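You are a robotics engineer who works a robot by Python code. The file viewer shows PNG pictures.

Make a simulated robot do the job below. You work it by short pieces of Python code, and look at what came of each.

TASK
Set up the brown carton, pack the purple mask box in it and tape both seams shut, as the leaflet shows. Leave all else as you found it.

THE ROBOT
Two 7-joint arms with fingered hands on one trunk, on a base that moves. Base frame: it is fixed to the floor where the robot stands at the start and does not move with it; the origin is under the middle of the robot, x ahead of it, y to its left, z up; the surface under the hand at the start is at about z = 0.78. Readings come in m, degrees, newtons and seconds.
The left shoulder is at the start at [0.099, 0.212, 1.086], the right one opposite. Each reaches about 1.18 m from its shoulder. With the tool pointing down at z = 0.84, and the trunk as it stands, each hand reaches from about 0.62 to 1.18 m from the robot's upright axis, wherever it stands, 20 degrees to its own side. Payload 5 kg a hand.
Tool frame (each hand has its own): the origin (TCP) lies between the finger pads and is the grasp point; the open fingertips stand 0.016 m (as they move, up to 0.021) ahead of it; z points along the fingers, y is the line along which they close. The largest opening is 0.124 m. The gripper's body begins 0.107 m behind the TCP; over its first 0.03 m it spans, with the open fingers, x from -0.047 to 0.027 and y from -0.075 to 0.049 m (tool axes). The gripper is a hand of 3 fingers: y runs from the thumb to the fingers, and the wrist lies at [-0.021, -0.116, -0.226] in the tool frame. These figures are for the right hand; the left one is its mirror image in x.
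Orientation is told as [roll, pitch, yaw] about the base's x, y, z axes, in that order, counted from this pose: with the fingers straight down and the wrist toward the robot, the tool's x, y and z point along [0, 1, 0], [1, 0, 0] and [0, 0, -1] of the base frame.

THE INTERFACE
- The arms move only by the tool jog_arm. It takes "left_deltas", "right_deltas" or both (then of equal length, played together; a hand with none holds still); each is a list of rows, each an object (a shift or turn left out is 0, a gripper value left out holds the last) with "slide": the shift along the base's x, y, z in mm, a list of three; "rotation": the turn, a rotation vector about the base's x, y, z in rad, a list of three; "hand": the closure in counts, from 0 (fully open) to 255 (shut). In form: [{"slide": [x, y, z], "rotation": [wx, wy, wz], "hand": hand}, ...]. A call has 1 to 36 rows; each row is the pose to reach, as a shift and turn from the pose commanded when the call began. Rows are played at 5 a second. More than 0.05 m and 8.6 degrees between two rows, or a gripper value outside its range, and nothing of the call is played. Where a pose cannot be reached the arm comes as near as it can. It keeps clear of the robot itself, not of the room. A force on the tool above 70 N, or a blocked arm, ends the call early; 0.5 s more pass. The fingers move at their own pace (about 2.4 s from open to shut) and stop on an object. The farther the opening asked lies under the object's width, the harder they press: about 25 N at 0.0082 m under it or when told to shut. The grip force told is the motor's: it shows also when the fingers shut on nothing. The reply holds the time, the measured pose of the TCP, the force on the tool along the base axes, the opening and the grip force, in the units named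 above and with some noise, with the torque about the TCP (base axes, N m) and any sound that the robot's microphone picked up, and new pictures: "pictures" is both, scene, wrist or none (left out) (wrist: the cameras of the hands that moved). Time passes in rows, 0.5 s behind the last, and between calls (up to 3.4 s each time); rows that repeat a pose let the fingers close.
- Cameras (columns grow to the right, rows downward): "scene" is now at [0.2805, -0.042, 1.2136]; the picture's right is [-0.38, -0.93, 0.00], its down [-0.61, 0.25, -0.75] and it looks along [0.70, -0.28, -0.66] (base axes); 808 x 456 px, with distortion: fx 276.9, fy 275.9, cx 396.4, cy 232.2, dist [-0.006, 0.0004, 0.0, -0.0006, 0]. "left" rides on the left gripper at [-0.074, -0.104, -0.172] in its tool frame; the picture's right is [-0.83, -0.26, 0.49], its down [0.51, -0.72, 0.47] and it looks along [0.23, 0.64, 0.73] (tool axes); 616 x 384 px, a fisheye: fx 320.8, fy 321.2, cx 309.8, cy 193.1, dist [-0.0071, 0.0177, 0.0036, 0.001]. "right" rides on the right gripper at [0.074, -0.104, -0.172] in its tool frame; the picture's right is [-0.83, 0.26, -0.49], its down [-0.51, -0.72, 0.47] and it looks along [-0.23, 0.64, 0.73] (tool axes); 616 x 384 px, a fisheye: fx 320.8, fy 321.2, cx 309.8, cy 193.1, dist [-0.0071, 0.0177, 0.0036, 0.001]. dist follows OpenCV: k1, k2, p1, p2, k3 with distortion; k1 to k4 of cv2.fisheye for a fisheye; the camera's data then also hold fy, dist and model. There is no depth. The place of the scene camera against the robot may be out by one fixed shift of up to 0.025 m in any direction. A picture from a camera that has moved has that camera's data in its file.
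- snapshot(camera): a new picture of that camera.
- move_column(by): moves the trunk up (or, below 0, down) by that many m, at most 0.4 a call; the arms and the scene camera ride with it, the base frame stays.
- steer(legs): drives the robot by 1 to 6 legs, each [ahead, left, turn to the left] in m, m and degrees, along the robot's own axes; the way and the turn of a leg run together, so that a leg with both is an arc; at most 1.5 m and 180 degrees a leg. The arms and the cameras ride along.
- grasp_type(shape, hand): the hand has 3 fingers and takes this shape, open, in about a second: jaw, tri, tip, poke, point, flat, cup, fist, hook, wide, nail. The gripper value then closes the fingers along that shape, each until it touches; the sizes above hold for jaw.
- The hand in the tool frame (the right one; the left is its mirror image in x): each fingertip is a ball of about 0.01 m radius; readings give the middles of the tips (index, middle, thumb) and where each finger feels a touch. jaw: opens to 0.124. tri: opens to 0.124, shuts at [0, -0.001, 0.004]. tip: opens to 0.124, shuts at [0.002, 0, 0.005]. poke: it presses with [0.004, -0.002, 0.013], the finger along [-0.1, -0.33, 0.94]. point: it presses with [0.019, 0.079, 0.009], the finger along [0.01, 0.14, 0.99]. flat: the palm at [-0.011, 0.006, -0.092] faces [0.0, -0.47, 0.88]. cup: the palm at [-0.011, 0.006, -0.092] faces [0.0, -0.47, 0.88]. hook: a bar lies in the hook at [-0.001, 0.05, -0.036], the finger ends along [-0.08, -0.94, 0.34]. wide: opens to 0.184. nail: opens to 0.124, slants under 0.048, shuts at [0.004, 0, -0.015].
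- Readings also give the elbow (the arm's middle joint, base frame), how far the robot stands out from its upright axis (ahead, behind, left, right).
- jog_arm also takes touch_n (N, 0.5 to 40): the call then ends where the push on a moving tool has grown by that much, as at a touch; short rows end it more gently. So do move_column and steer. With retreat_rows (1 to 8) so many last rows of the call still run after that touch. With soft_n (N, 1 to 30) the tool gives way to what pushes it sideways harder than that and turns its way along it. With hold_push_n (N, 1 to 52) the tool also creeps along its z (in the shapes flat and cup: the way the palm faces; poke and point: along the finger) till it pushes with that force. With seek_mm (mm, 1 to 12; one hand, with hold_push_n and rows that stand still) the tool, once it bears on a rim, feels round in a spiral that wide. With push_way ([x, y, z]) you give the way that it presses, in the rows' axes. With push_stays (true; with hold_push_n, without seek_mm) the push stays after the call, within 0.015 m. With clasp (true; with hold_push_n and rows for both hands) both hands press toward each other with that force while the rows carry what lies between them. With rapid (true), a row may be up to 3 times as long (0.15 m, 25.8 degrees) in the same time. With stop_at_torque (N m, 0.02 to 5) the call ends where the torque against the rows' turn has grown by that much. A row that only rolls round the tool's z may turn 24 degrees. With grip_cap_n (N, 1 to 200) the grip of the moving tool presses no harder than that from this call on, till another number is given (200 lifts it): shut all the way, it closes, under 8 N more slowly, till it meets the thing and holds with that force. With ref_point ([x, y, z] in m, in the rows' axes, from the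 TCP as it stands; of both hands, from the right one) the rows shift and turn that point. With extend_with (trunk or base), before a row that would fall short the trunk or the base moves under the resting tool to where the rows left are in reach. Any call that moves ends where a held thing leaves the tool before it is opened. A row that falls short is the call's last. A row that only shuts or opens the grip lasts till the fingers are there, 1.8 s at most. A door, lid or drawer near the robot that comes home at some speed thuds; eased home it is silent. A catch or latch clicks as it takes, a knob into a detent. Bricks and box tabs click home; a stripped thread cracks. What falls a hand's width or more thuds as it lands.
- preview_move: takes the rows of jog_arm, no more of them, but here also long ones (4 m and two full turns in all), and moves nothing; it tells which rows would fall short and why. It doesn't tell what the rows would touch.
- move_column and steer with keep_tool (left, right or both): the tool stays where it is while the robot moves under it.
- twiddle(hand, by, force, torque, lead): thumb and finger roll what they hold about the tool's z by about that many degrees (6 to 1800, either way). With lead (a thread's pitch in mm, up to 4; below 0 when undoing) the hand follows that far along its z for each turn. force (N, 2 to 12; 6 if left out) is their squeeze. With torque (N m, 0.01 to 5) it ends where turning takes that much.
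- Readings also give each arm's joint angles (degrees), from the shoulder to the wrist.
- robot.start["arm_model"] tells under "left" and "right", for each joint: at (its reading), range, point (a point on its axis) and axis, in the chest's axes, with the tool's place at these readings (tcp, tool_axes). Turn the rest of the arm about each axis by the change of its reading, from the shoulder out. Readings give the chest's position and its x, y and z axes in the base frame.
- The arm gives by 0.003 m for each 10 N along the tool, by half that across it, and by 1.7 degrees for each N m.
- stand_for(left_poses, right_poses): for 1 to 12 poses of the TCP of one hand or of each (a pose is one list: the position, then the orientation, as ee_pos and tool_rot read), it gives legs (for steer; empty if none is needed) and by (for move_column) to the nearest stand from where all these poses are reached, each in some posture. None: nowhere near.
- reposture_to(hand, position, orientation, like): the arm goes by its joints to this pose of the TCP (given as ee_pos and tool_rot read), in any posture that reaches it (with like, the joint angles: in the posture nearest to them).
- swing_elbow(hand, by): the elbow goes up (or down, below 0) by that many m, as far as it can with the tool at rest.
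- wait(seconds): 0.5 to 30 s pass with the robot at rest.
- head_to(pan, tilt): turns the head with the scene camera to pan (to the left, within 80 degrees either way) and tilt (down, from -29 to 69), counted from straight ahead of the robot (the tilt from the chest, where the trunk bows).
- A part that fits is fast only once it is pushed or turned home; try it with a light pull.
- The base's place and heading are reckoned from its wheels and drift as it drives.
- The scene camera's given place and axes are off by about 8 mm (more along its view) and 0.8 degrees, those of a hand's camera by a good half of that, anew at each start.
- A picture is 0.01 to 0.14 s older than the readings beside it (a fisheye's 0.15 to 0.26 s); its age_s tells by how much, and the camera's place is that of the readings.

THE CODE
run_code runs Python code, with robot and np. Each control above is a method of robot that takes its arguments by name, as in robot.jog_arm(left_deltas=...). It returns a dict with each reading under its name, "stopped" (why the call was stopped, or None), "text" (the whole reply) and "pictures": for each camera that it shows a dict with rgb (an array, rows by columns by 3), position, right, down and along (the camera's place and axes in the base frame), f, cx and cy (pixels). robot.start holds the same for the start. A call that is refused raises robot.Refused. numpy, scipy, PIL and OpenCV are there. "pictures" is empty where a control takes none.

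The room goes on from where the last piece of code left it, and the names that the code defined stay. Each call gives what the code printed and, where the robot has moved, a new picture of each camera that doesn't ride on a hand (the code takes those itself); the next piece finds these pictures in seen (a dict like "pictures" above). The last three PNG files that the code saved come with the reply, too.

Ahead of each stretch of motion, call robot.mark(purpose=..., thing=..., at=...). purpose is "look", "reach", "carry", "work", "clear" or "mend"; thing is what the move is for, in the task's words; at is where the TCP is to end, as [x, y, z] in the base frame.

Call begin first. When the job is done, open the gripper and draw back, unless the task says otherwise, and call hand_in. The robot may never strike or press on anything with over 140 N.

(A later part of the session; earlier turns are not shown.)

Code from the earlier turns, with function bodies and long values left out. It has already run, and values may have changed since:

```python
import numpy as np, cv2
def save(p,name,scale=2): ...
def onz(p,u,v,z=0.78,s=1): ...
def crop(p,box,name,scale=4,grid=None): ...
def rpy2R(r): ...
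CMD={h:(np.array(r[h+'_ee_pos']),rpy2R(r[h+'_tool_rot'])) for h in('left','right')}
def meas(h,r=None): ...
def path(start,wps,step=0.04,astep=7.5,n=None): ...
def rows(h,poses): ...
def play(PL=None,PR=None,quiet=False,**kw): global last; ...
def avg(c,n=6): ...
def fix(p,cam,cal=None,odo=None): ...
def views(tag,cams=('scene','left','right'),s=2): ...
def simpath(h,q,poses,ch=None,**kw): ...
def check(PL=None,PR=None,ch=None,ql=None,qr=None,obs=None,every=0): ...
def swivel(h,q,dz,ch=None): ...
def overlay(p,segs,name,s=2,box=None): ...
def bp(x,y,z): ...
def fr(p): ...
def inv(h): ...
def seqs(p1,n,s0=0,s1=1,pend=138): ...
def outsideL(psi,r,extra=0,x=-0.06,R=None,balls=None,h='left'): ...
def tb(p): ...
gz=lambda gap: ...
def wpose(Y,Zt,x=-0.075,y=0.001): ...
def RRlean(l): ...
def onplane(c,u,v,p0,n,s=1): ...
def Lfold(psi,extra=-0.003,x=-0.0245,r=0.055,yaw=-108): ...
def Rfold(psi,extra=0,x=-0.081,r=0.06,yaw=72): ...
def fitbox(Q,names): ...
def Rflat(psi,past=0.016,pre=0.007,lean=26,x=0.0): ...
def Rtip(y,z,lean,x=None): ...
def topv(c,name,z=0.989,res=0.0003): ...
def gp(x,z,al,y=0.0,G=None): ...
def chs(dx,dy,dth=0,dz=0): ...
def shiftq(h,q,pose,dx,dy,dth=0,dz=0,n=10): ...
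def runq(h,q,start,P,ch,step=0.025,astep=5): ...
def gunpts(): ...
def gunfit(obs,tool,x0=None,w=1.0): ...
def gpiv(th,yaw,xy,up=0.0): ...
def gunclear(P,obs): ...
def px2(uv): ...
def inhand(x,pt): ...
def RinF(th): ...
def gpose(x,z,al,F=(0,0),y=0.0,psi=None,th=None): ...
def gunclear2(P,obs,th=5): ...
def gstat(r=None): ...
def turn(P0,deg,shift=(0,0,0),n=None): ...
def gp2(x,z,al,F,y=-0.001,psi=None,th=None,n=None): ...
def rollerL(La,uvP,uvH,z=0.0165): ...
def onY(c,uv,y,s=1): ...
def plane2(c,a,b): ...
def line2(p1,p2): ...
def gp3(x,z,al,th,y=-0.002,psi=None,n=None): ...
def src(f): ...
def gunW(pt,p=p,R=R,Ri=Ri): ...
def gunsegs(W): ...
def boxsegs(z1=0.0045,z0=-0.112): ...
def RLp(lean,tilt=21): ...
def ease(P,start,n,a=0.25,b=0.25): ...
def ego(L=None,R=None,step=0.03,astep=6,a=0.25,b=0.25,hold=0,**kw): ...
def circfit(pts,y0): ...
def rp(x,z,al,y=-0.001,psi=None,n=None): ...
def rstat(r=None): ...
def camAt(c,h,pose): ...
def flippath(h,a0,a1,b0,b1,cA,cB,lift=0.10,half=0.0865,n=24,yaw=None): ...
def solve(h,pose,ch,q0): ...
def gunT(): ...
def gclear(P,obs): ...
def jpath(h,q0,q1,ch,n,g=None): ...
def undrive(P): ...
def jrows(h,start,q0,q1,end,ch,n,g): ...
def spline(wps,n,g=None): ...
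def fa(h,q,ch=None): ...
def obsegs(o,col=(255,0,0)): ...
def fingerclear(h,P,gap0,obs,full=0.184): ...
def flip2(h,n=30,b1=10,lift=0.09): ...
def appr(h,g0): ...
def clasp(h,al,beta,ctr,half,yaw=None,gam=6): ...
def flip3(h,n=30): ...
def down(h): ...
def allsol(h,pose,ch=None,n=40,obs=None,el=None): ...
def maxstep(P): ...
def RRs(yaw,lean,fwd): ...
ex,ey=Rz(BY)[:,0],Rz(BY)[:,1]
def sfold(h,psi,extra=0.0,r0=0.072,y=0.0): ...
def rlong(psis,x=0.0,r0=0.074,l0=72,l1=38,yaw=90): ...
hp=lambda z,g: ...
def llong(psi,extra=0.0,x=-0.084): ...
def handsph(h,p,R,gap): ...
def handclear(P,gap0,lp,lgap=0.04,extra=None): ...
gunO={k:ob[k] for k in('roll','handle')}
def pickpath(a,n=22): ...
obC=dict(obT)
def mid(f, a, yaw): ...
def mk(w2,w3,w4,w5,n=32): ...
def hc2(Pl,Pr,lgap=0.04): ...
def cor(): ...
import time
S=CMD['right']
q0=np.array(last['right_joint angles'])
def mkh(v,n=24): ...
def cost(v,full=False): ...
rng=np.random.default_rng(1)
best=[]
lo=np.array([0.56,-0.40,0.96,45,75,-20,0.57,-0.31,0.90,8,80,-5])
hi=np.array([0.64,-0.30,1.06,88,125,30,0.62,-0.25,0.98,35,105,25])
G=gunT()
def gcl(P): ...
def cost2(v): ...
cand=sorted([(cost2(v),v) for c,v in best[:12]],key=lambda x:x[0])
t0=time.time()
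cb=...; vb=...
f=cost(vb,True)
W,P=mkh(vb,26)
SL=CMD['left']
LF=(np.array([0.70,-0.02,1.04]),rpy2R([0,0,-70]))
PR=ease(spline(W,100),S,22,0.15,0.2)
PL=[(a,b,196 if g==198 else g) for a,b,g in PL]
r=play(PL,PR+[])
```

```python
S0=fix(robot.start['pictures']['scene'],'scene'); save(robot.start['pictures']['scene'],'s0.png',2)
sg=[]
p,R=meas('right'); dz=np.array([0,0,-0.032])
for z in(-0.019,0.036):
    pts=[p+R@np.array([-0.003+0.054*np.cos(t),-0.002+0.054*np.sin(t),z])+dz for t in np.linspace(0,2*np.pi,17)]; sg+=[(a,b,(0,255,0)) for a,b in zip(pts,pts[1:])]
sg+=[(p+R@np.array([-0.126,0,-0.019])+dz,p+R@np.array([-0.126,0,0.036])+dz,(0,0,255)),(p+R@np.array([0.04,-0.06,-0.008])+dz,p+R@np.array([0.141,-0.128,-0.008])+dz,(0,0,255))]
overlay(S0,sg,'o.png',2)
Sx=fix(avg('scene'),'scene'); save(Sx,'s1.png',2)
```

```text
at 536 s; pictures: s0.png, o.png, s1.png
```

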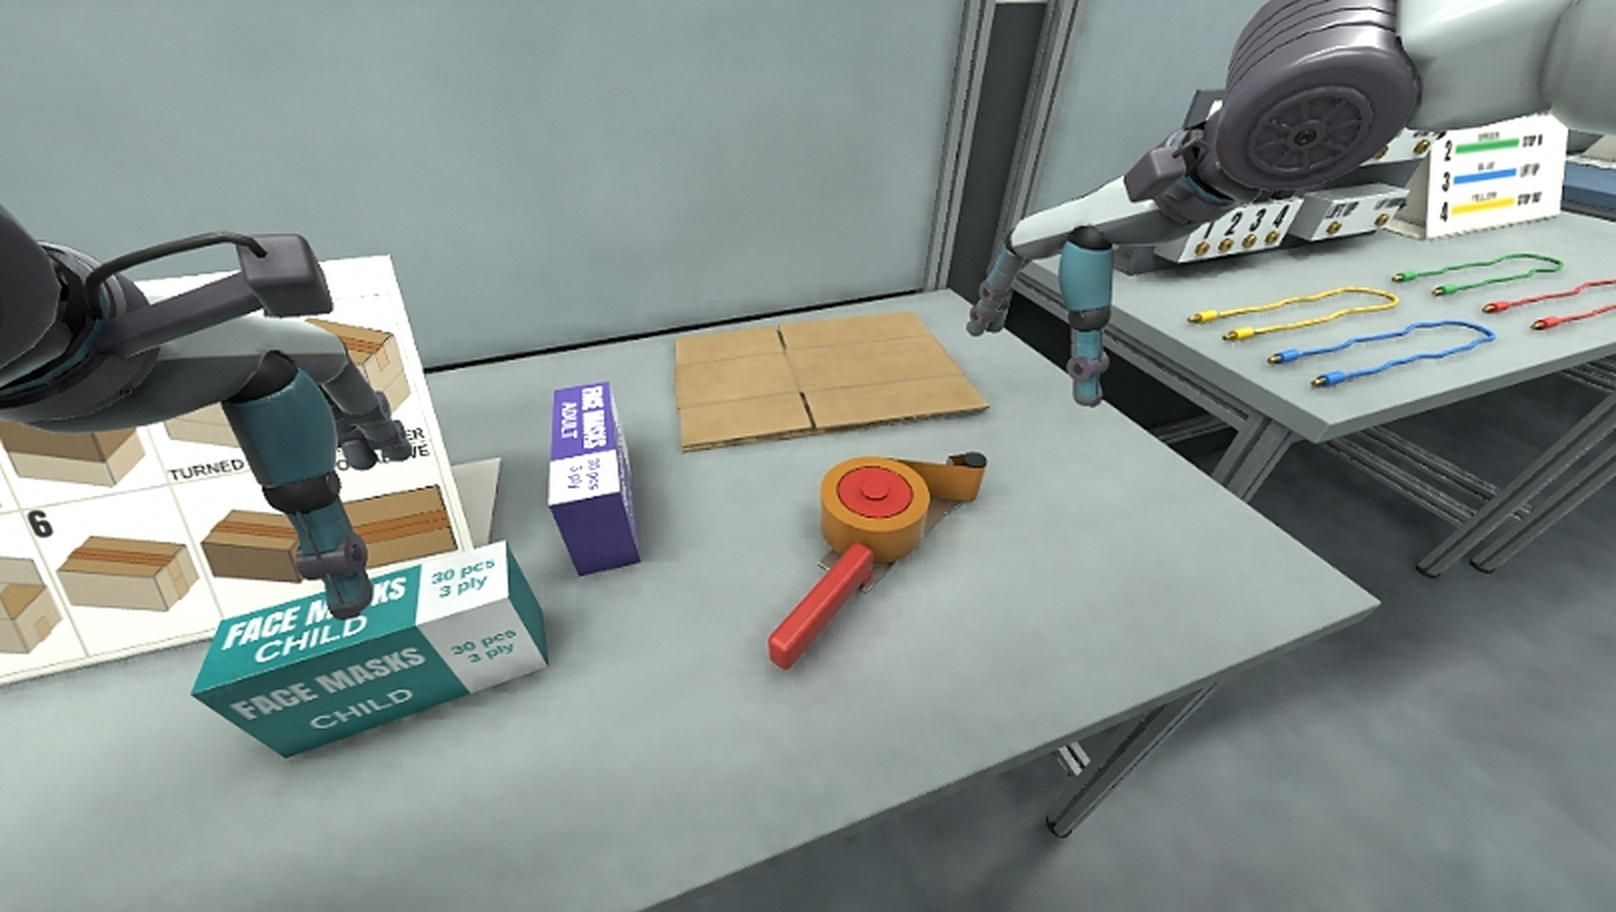

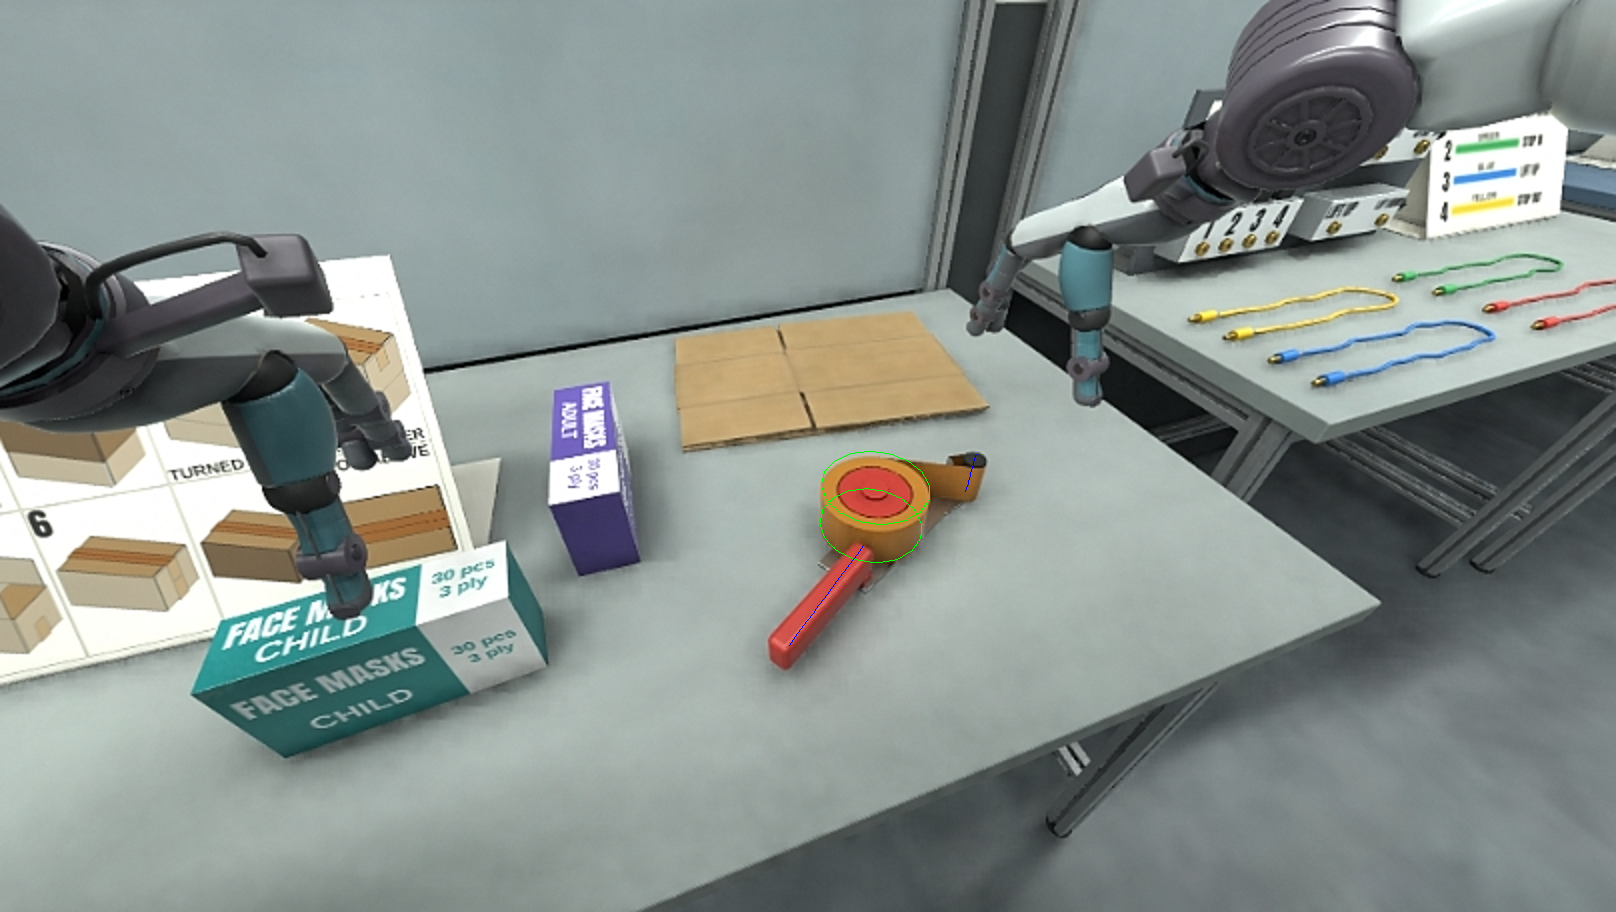

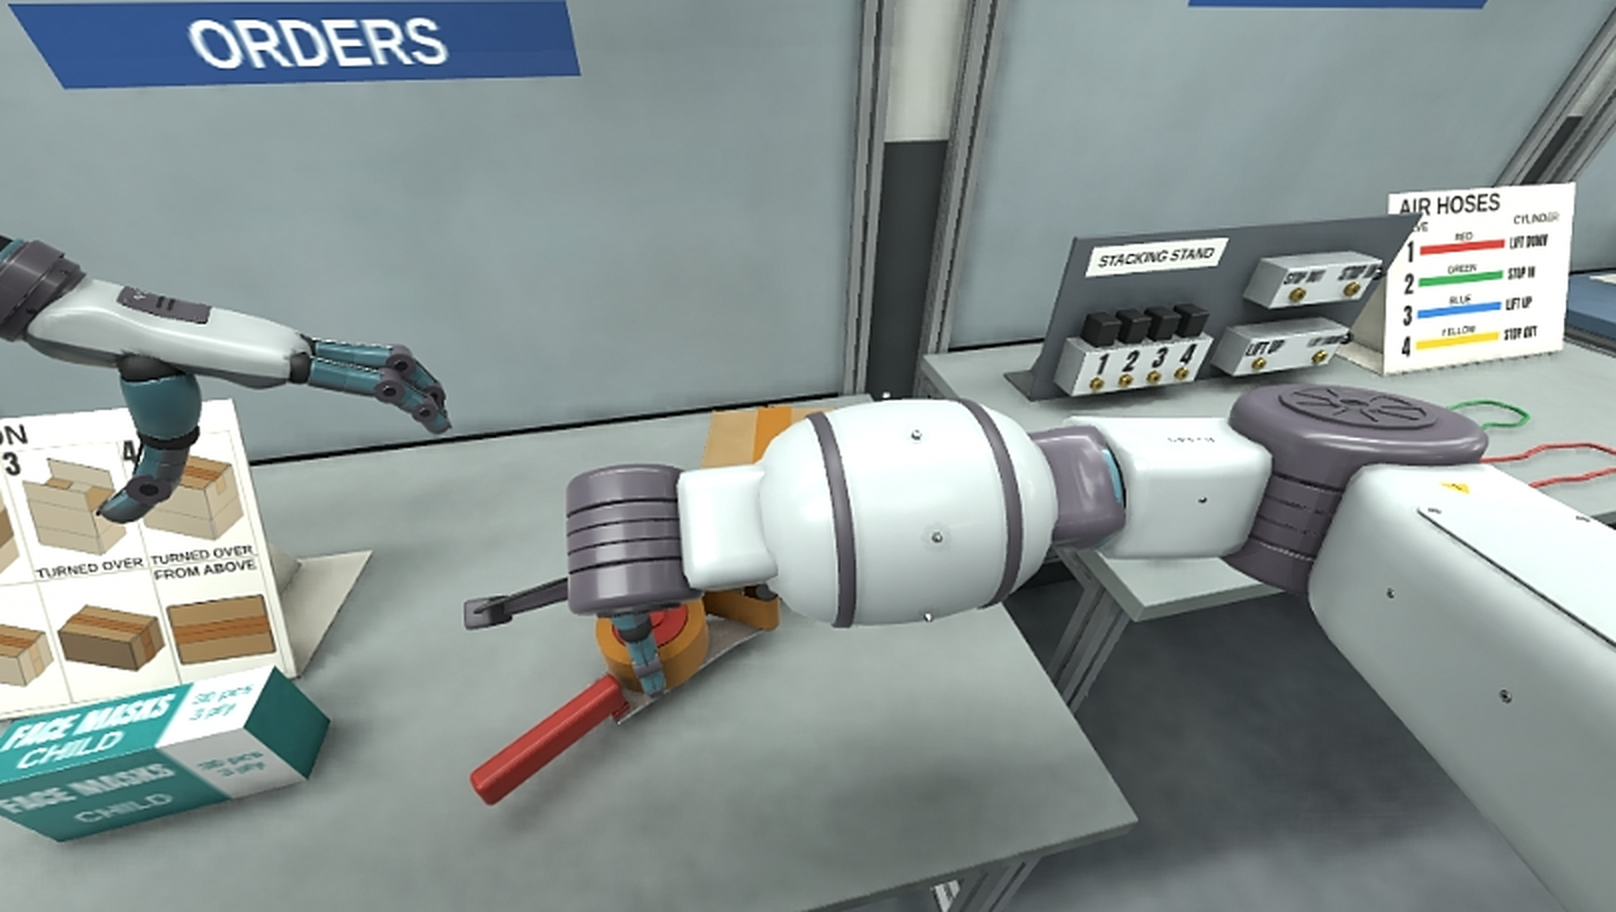

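```python
for n,a,b,z in[('table near right',(1379,603),(1137,820),0.78),('table far right',(948,290),(871,396),0.78),('teal near right',(548,665),(311,779),0.78),('teal near left',(286,756),(60,841),0.78),('leaf foot',(499,459),(372,551),0.78)]:
    A=onz(S0,*a,z,2); B=onz(Sx,*b,z,2); print(n,A.round(3),B.round(3),(B-A).round(3))
```

```text
table near right [ 0.349 -0.652  0.78 ] [ 0.349 -0.65   0.78 ] [0.    0.002 0.   ]
table far right [ 1.104 -0.696  0.78 ] [ 1.098 -0.704  0.78 ] [-0.006 -0.008  0.   ]
teal near right [0.586 0.066 0.78 ] [0.59  0.065 0.78 ] [ 0.004 -0.002  0.   ]
teal near left [0.585 0.255 0.78 ] [0.591 0.256 0.78 ] [0.006 0.001 0.   ]
leaf foot [0.899 0.101 0.78 ] [0.905 0.1   0.78 ] [ 0.006 -0.001  0.   ]
at 536 s; pictures: none, as the robot has not moved
```

```python
S=CMD['right']; T=(np.array([S[0][0]-0.001,S[0][1],0.817]),S[1])
P=ease(path(S,[T],0.004),S,8,0.15,0.5)
robot.mark(purpose='carry',thing='tape gun down on its place',at=[0.623,-0.261,0.82])
r=play(None,P,touch_n=5)
```

```text
t 537.9 stopped: stopped in row 8 (right hand): the force on the tool changed by as much as was asked; the commanded pose now lies on the row's line, as far along as the tool got
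  right [0.6231, -0.2612, 0.8223] [0.2, 0.0, -0.3] F [-1.4, 0.2, -2.8] T [-0.01, -0.06, 0.03] gap 0.1106 gf 25.0 q [108.0, 19.6, -94.6, 116.4, 38.1, -83.4, 85.8] el [0.4149, -0.7127, 1.0779]
  > right_touch: [[0.0092, 0.0487, -0.0102], [-0.0133, 0.0483, 0.0056], [0.0007, -0.0571, -0.0118]]
  > right joints allow a turn about the tool's z of: [90.0, -240.0]
  > stopped in row 8 (right hand): the force on the tool changed by as much as was asked; the commanded pose now lies on the row's line, as far along as the tool got
at 538 s; pictures: scene
```

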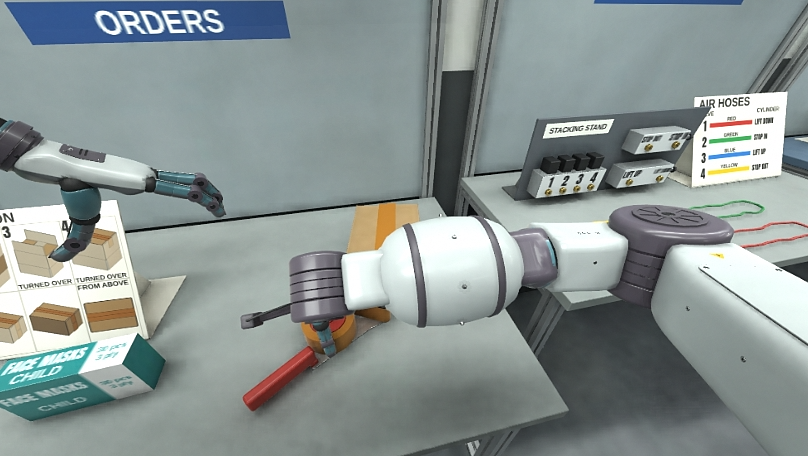

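```python
S=CMD['right']; A=(S[0]+[0,0,-0.0015],S[1])
up=(A[0]+[-0.003,0,0.055],A[1])
for Fp,Fr in[([0.60,-0.58,1.03],[25,0,-10]),([0.58,-0.60,1.04],[30,0,-15]),([0.60,-0.62,1.03],[15,-15,-20])]:
    RF=(np.array(Fp),rpy2R(Fr))
    Pq=ease(spline([A,(A[0]+[0,0,0.025],A[1]),up,(np.array([0.60,-0.33,0.96]),rpy2R([8,0,-3])),RF],80),A,18,0.25,0.25)
    Pq=[(a,b,72 if a[2]<0.90 else 0) for a,b,_ in Pq]
    obE=dict(obC); obE.update(gunO)
    print(maxstep([A]+Pq),fingerclear('right',Pq,0.132,obC),fingerclear('right',Pq[5:],0.132,gunO)); o=check(PR=Pq,obs=obC)
print([x[0].round(3) for x in Pq[:7]])
```

```text
(np.float64(3.0), np.float64(0.033)) (np.float64(0.010655246228717118), 'carton', 5) (np.float64(0.07495284831148273), 'roll', 0)
right n 18 err 0.0000@7 clear 0.045 palm2-carton@0 margin (14, 4) @ 9 qend [110.  65. -72. 124.  72. -60.  65.] elbow [ 0.12 -0.94  1.15]
mutual 0.204 palm2 cam
(np.float64(3.2), np.float64(0.035)) (np.float64(0.011110583475201191), 'carton', 4) (np.float64(0.0790860508303294), 'roll', 0)
right n 18 err 0.0000@7 clear 0.046 palm2-carton@0 margin (13, 4) @ 9 qend [108.  71. -70. 127.  73. -56.  70.] elbow [ 0.08 -0.95  1.16]
mutual 0.203 palm2 cam
(np.float64(3.1), np.float64(0.037)) (np.float64(0.009868240830161249), 'carton', 4) (np.float64(0.081757255694353), 'roll', 0)
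right n 18 err 0.0000@7 clear 0.046 palm2-carton@0 margin (10, 4) @ 11 qend [111.  68. -76. 133.  45. -66.  80.] elbow [ 0.1  -0.95  1.16]
mutual 0.203 palm2 cam
[array([ 0.623, -0.261,  0.825]), array([ 0.623, -0.261,  0.838]), array([ 0.622, -0.261,  0.857]), array([ 0.619, -0.263,  0.884]), array([ 0.613, -0.276,  0.913]), array([ 0.606, -0.3  ,  0.938]), array([ 0.6  , -0.329,  0.96 ])]
at 538 s; pictures: none, as the robot has not moved
```

```python
RF=(np.array([0.60,-0.58,1.03]),rpy2R([25,0,-10]))
Pq=ease(spline([A,(A[0]+[0,0,0.025],A[1]),(A[0]+[-0.005,0.002,0.06],A[1]),(np.array([0.595,-0.305,0.975]),rpy2R([6,0,-2])),RF],80),A,18,0.25,0.25)
Pq=[(a,b,72 if a[2]<0.945 else 0) for a,b,_ in Pq]
fc=fingerclear('right',Pq,0.132,obC); print(fc); o=check(PR=Pq,obs=obC)
assert fc[0]>0.014
robot.mark(purpose='clear',thing='tape gun',at=[0.60,-0.58,1.03])
r=play(None,[A+(None,)]+[A+(72,)]*3)
if not r['stopped'] and r['right_finger_gap']>0.125: r=play(None,Pq)
V=views('a')
```

```text
(np.float64(0.023360733101062344), 'carton', 4)
right n 18 err 0.0000@12 clear 0.046 palm2-carton@0 margin (14, 4) @ 9 qend [109.  65. -70. 124.  72. -60.  65.] elbow [ 0.12 -0.94  1.15]
mutual 0.203 palm2 cam
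t 540.1 stopped: None
  right [0.6225, -0.2606, 0.8214] [0.2, 0.0, -0.3] F [-0.5, -0.1, 0.2] T [-0.01, 0.03, 0.04] gap 0.1305 gf 0.0 q [107.8, 19.5, -94.7, 116.3, 37.9, -83.4, 85.8] el [0.4131, -0.7131, 1.077]
  > left_mean force: [0.04, -0.15, -0.03]
  > right_mean force: [-0.22, -0.32, 0.08]
  > right joints allow a turn about the tool's z of: [90.0, -240.0]
t 544.2 stopped: None
  right [0.5998, -0.5796, 1.0316] [25.1, 0.0, -9.9] F [-0.3, 0.5, -0.1] T [0.01, 0.01, -0.01] gap 0.1833 gf 0.0 q [108.6, 65.3, -69.6, 124.0, 72.6, -60.3, 64.2] el [0.1205, -0.9395, 1.1493]
  > right joints allow a turn about the tool's z of: [120.0, -220.0]
at 544 s; pictures: scene, s_a.png, l_a.png, r_a.png
```

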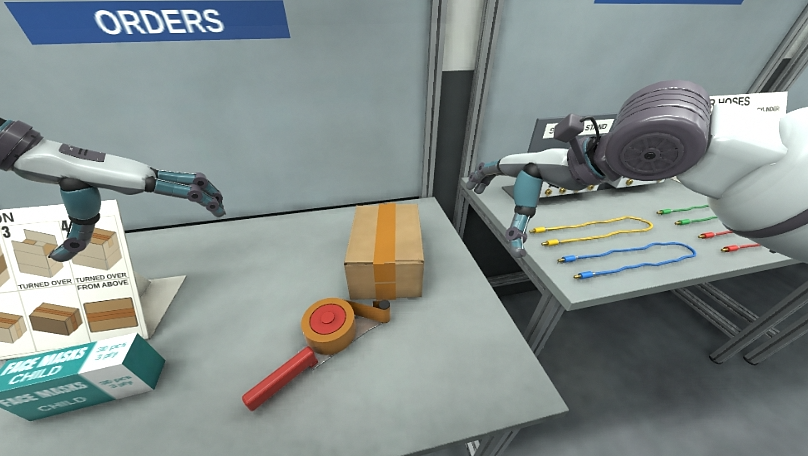

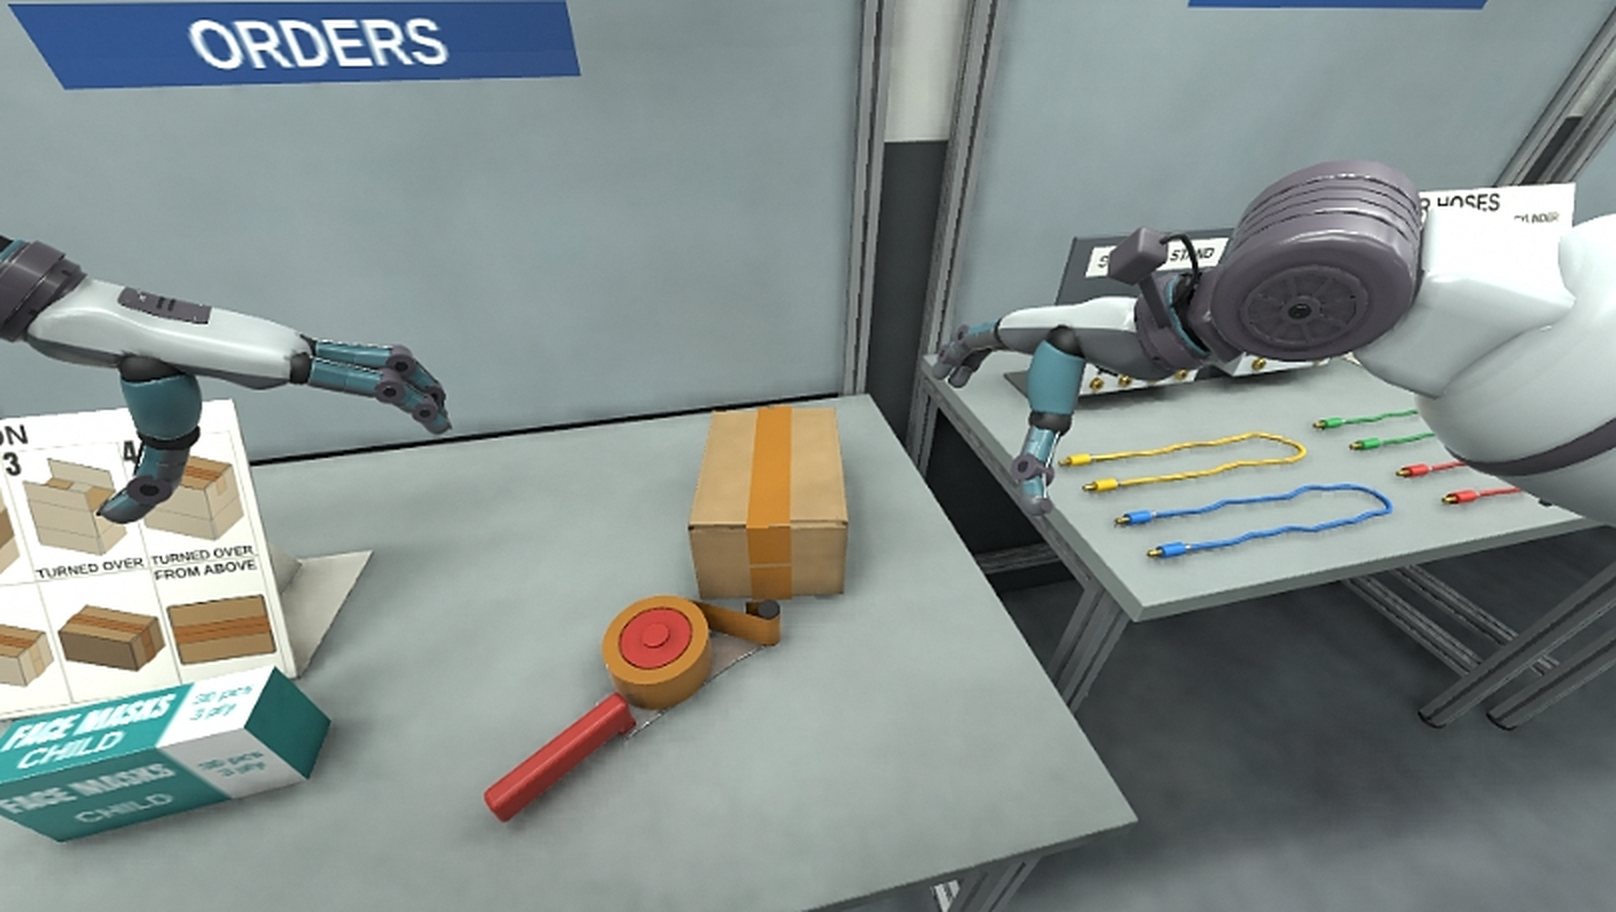

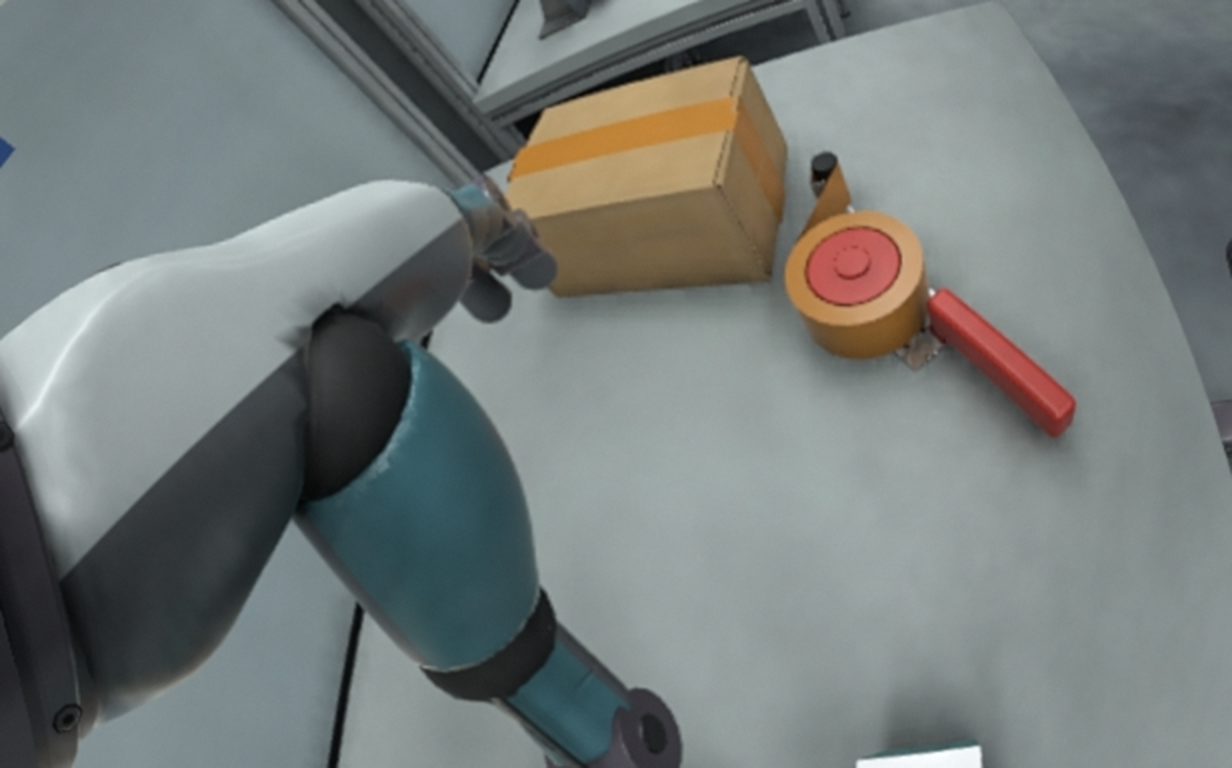

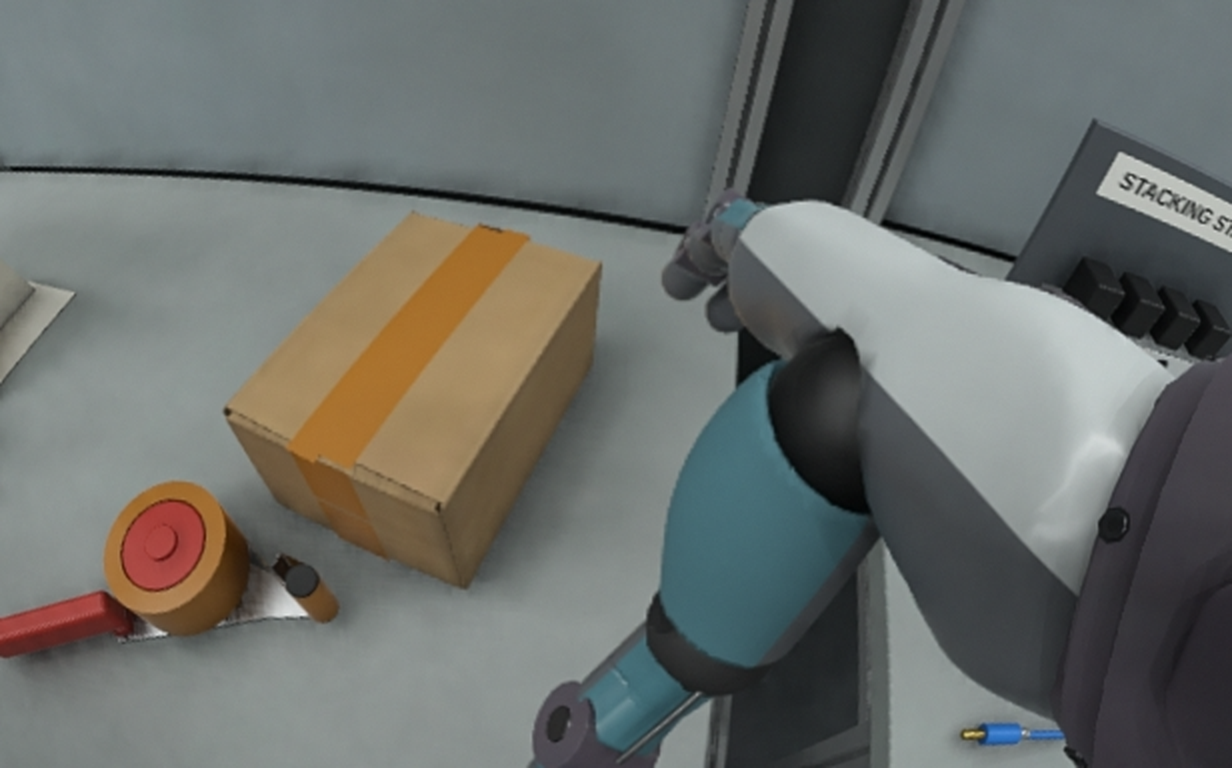

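```python
Sx=fix(avg('scene',10),'scene'); crop(Sx,(290,190,440,360),'c.png',6,10)
Rx=fix(avg('right',8),'right'); crop(Rx,(90,90,320,320),'r.png',4,20)
for n,v in[('top edge',262.5),('end of top strip',282),('start of bottom strip',283.5),('table',299)]: print(n,tb(onplane(Sx,385,v,bp(-0.121,0,0),ex)).round(3))
for n,a,b,z in[('hub',(874,489),(656,634),0.842),('roller',(974,459),(768,607),0.837),('handle end',(780,648),(497,797),0.827)]:
    A_=onz(S0,*a,z,2); B_=onz(Sx,*b,z,2); print(n,A_.round(3),B_.round(3),'moved %.3f'%np.linalg.norm(B_-A_))
```

```text
top edge [-0.121 -0.004  0.006]
end of top strip [-0.121 -0.002 -0.056]
start of bottom strip [-0.121 -0.001 -0.062]
table [-0.121  0.    -0.118]
hub [ 0.615 -0.258  0.842] [ 0.616 -0.266  0.842] moved 0.008
roller [ 0.619 -0.381  0.837] [ 0.621 -0.385  0.837] moved 0.005
handle end [ 0.498 -0.112  0.827] [ 0.501 -0.123  0.827] moved 0.012
at 544 s; pictures: c.png, r.png
```

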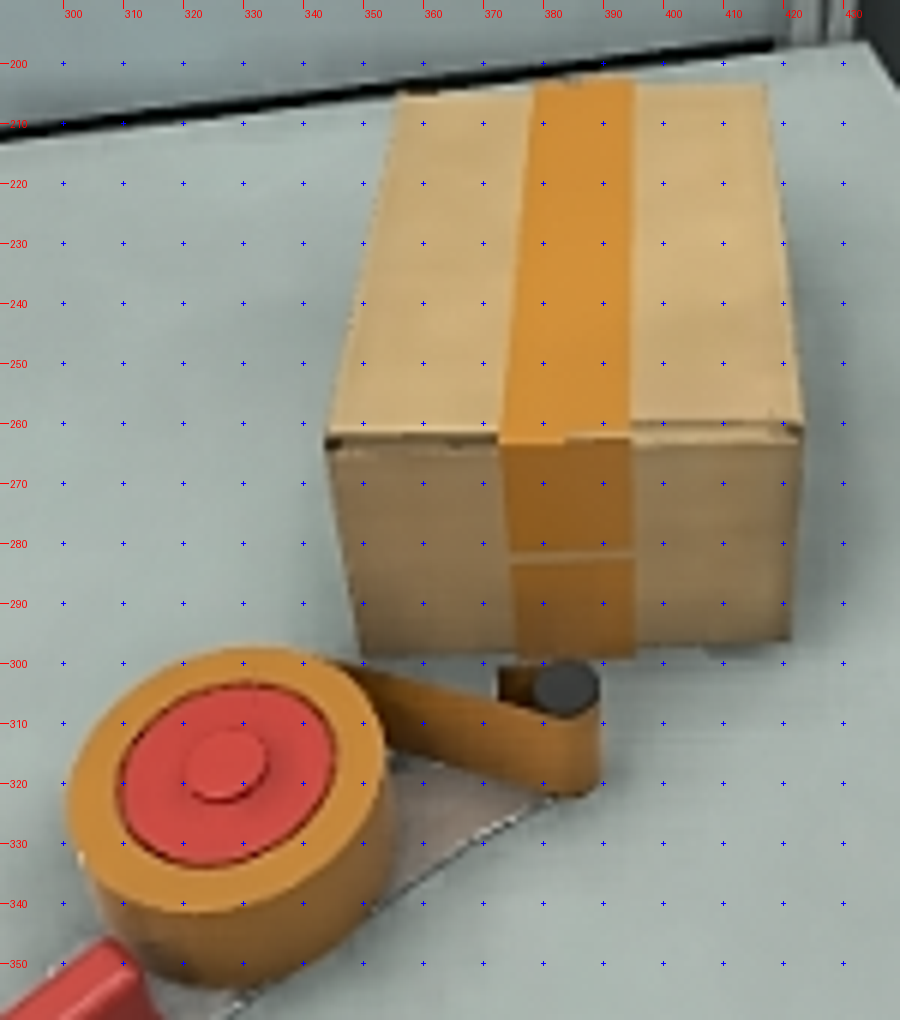

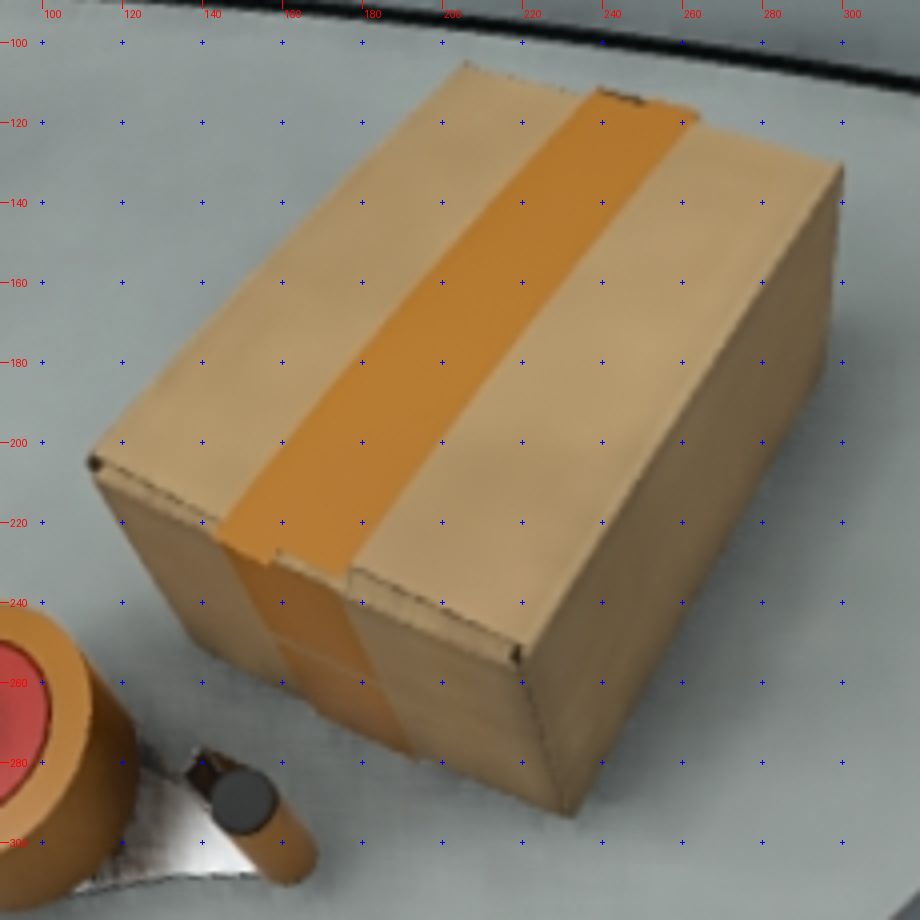

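Request:
hand_in()

```text
Handed in.
```

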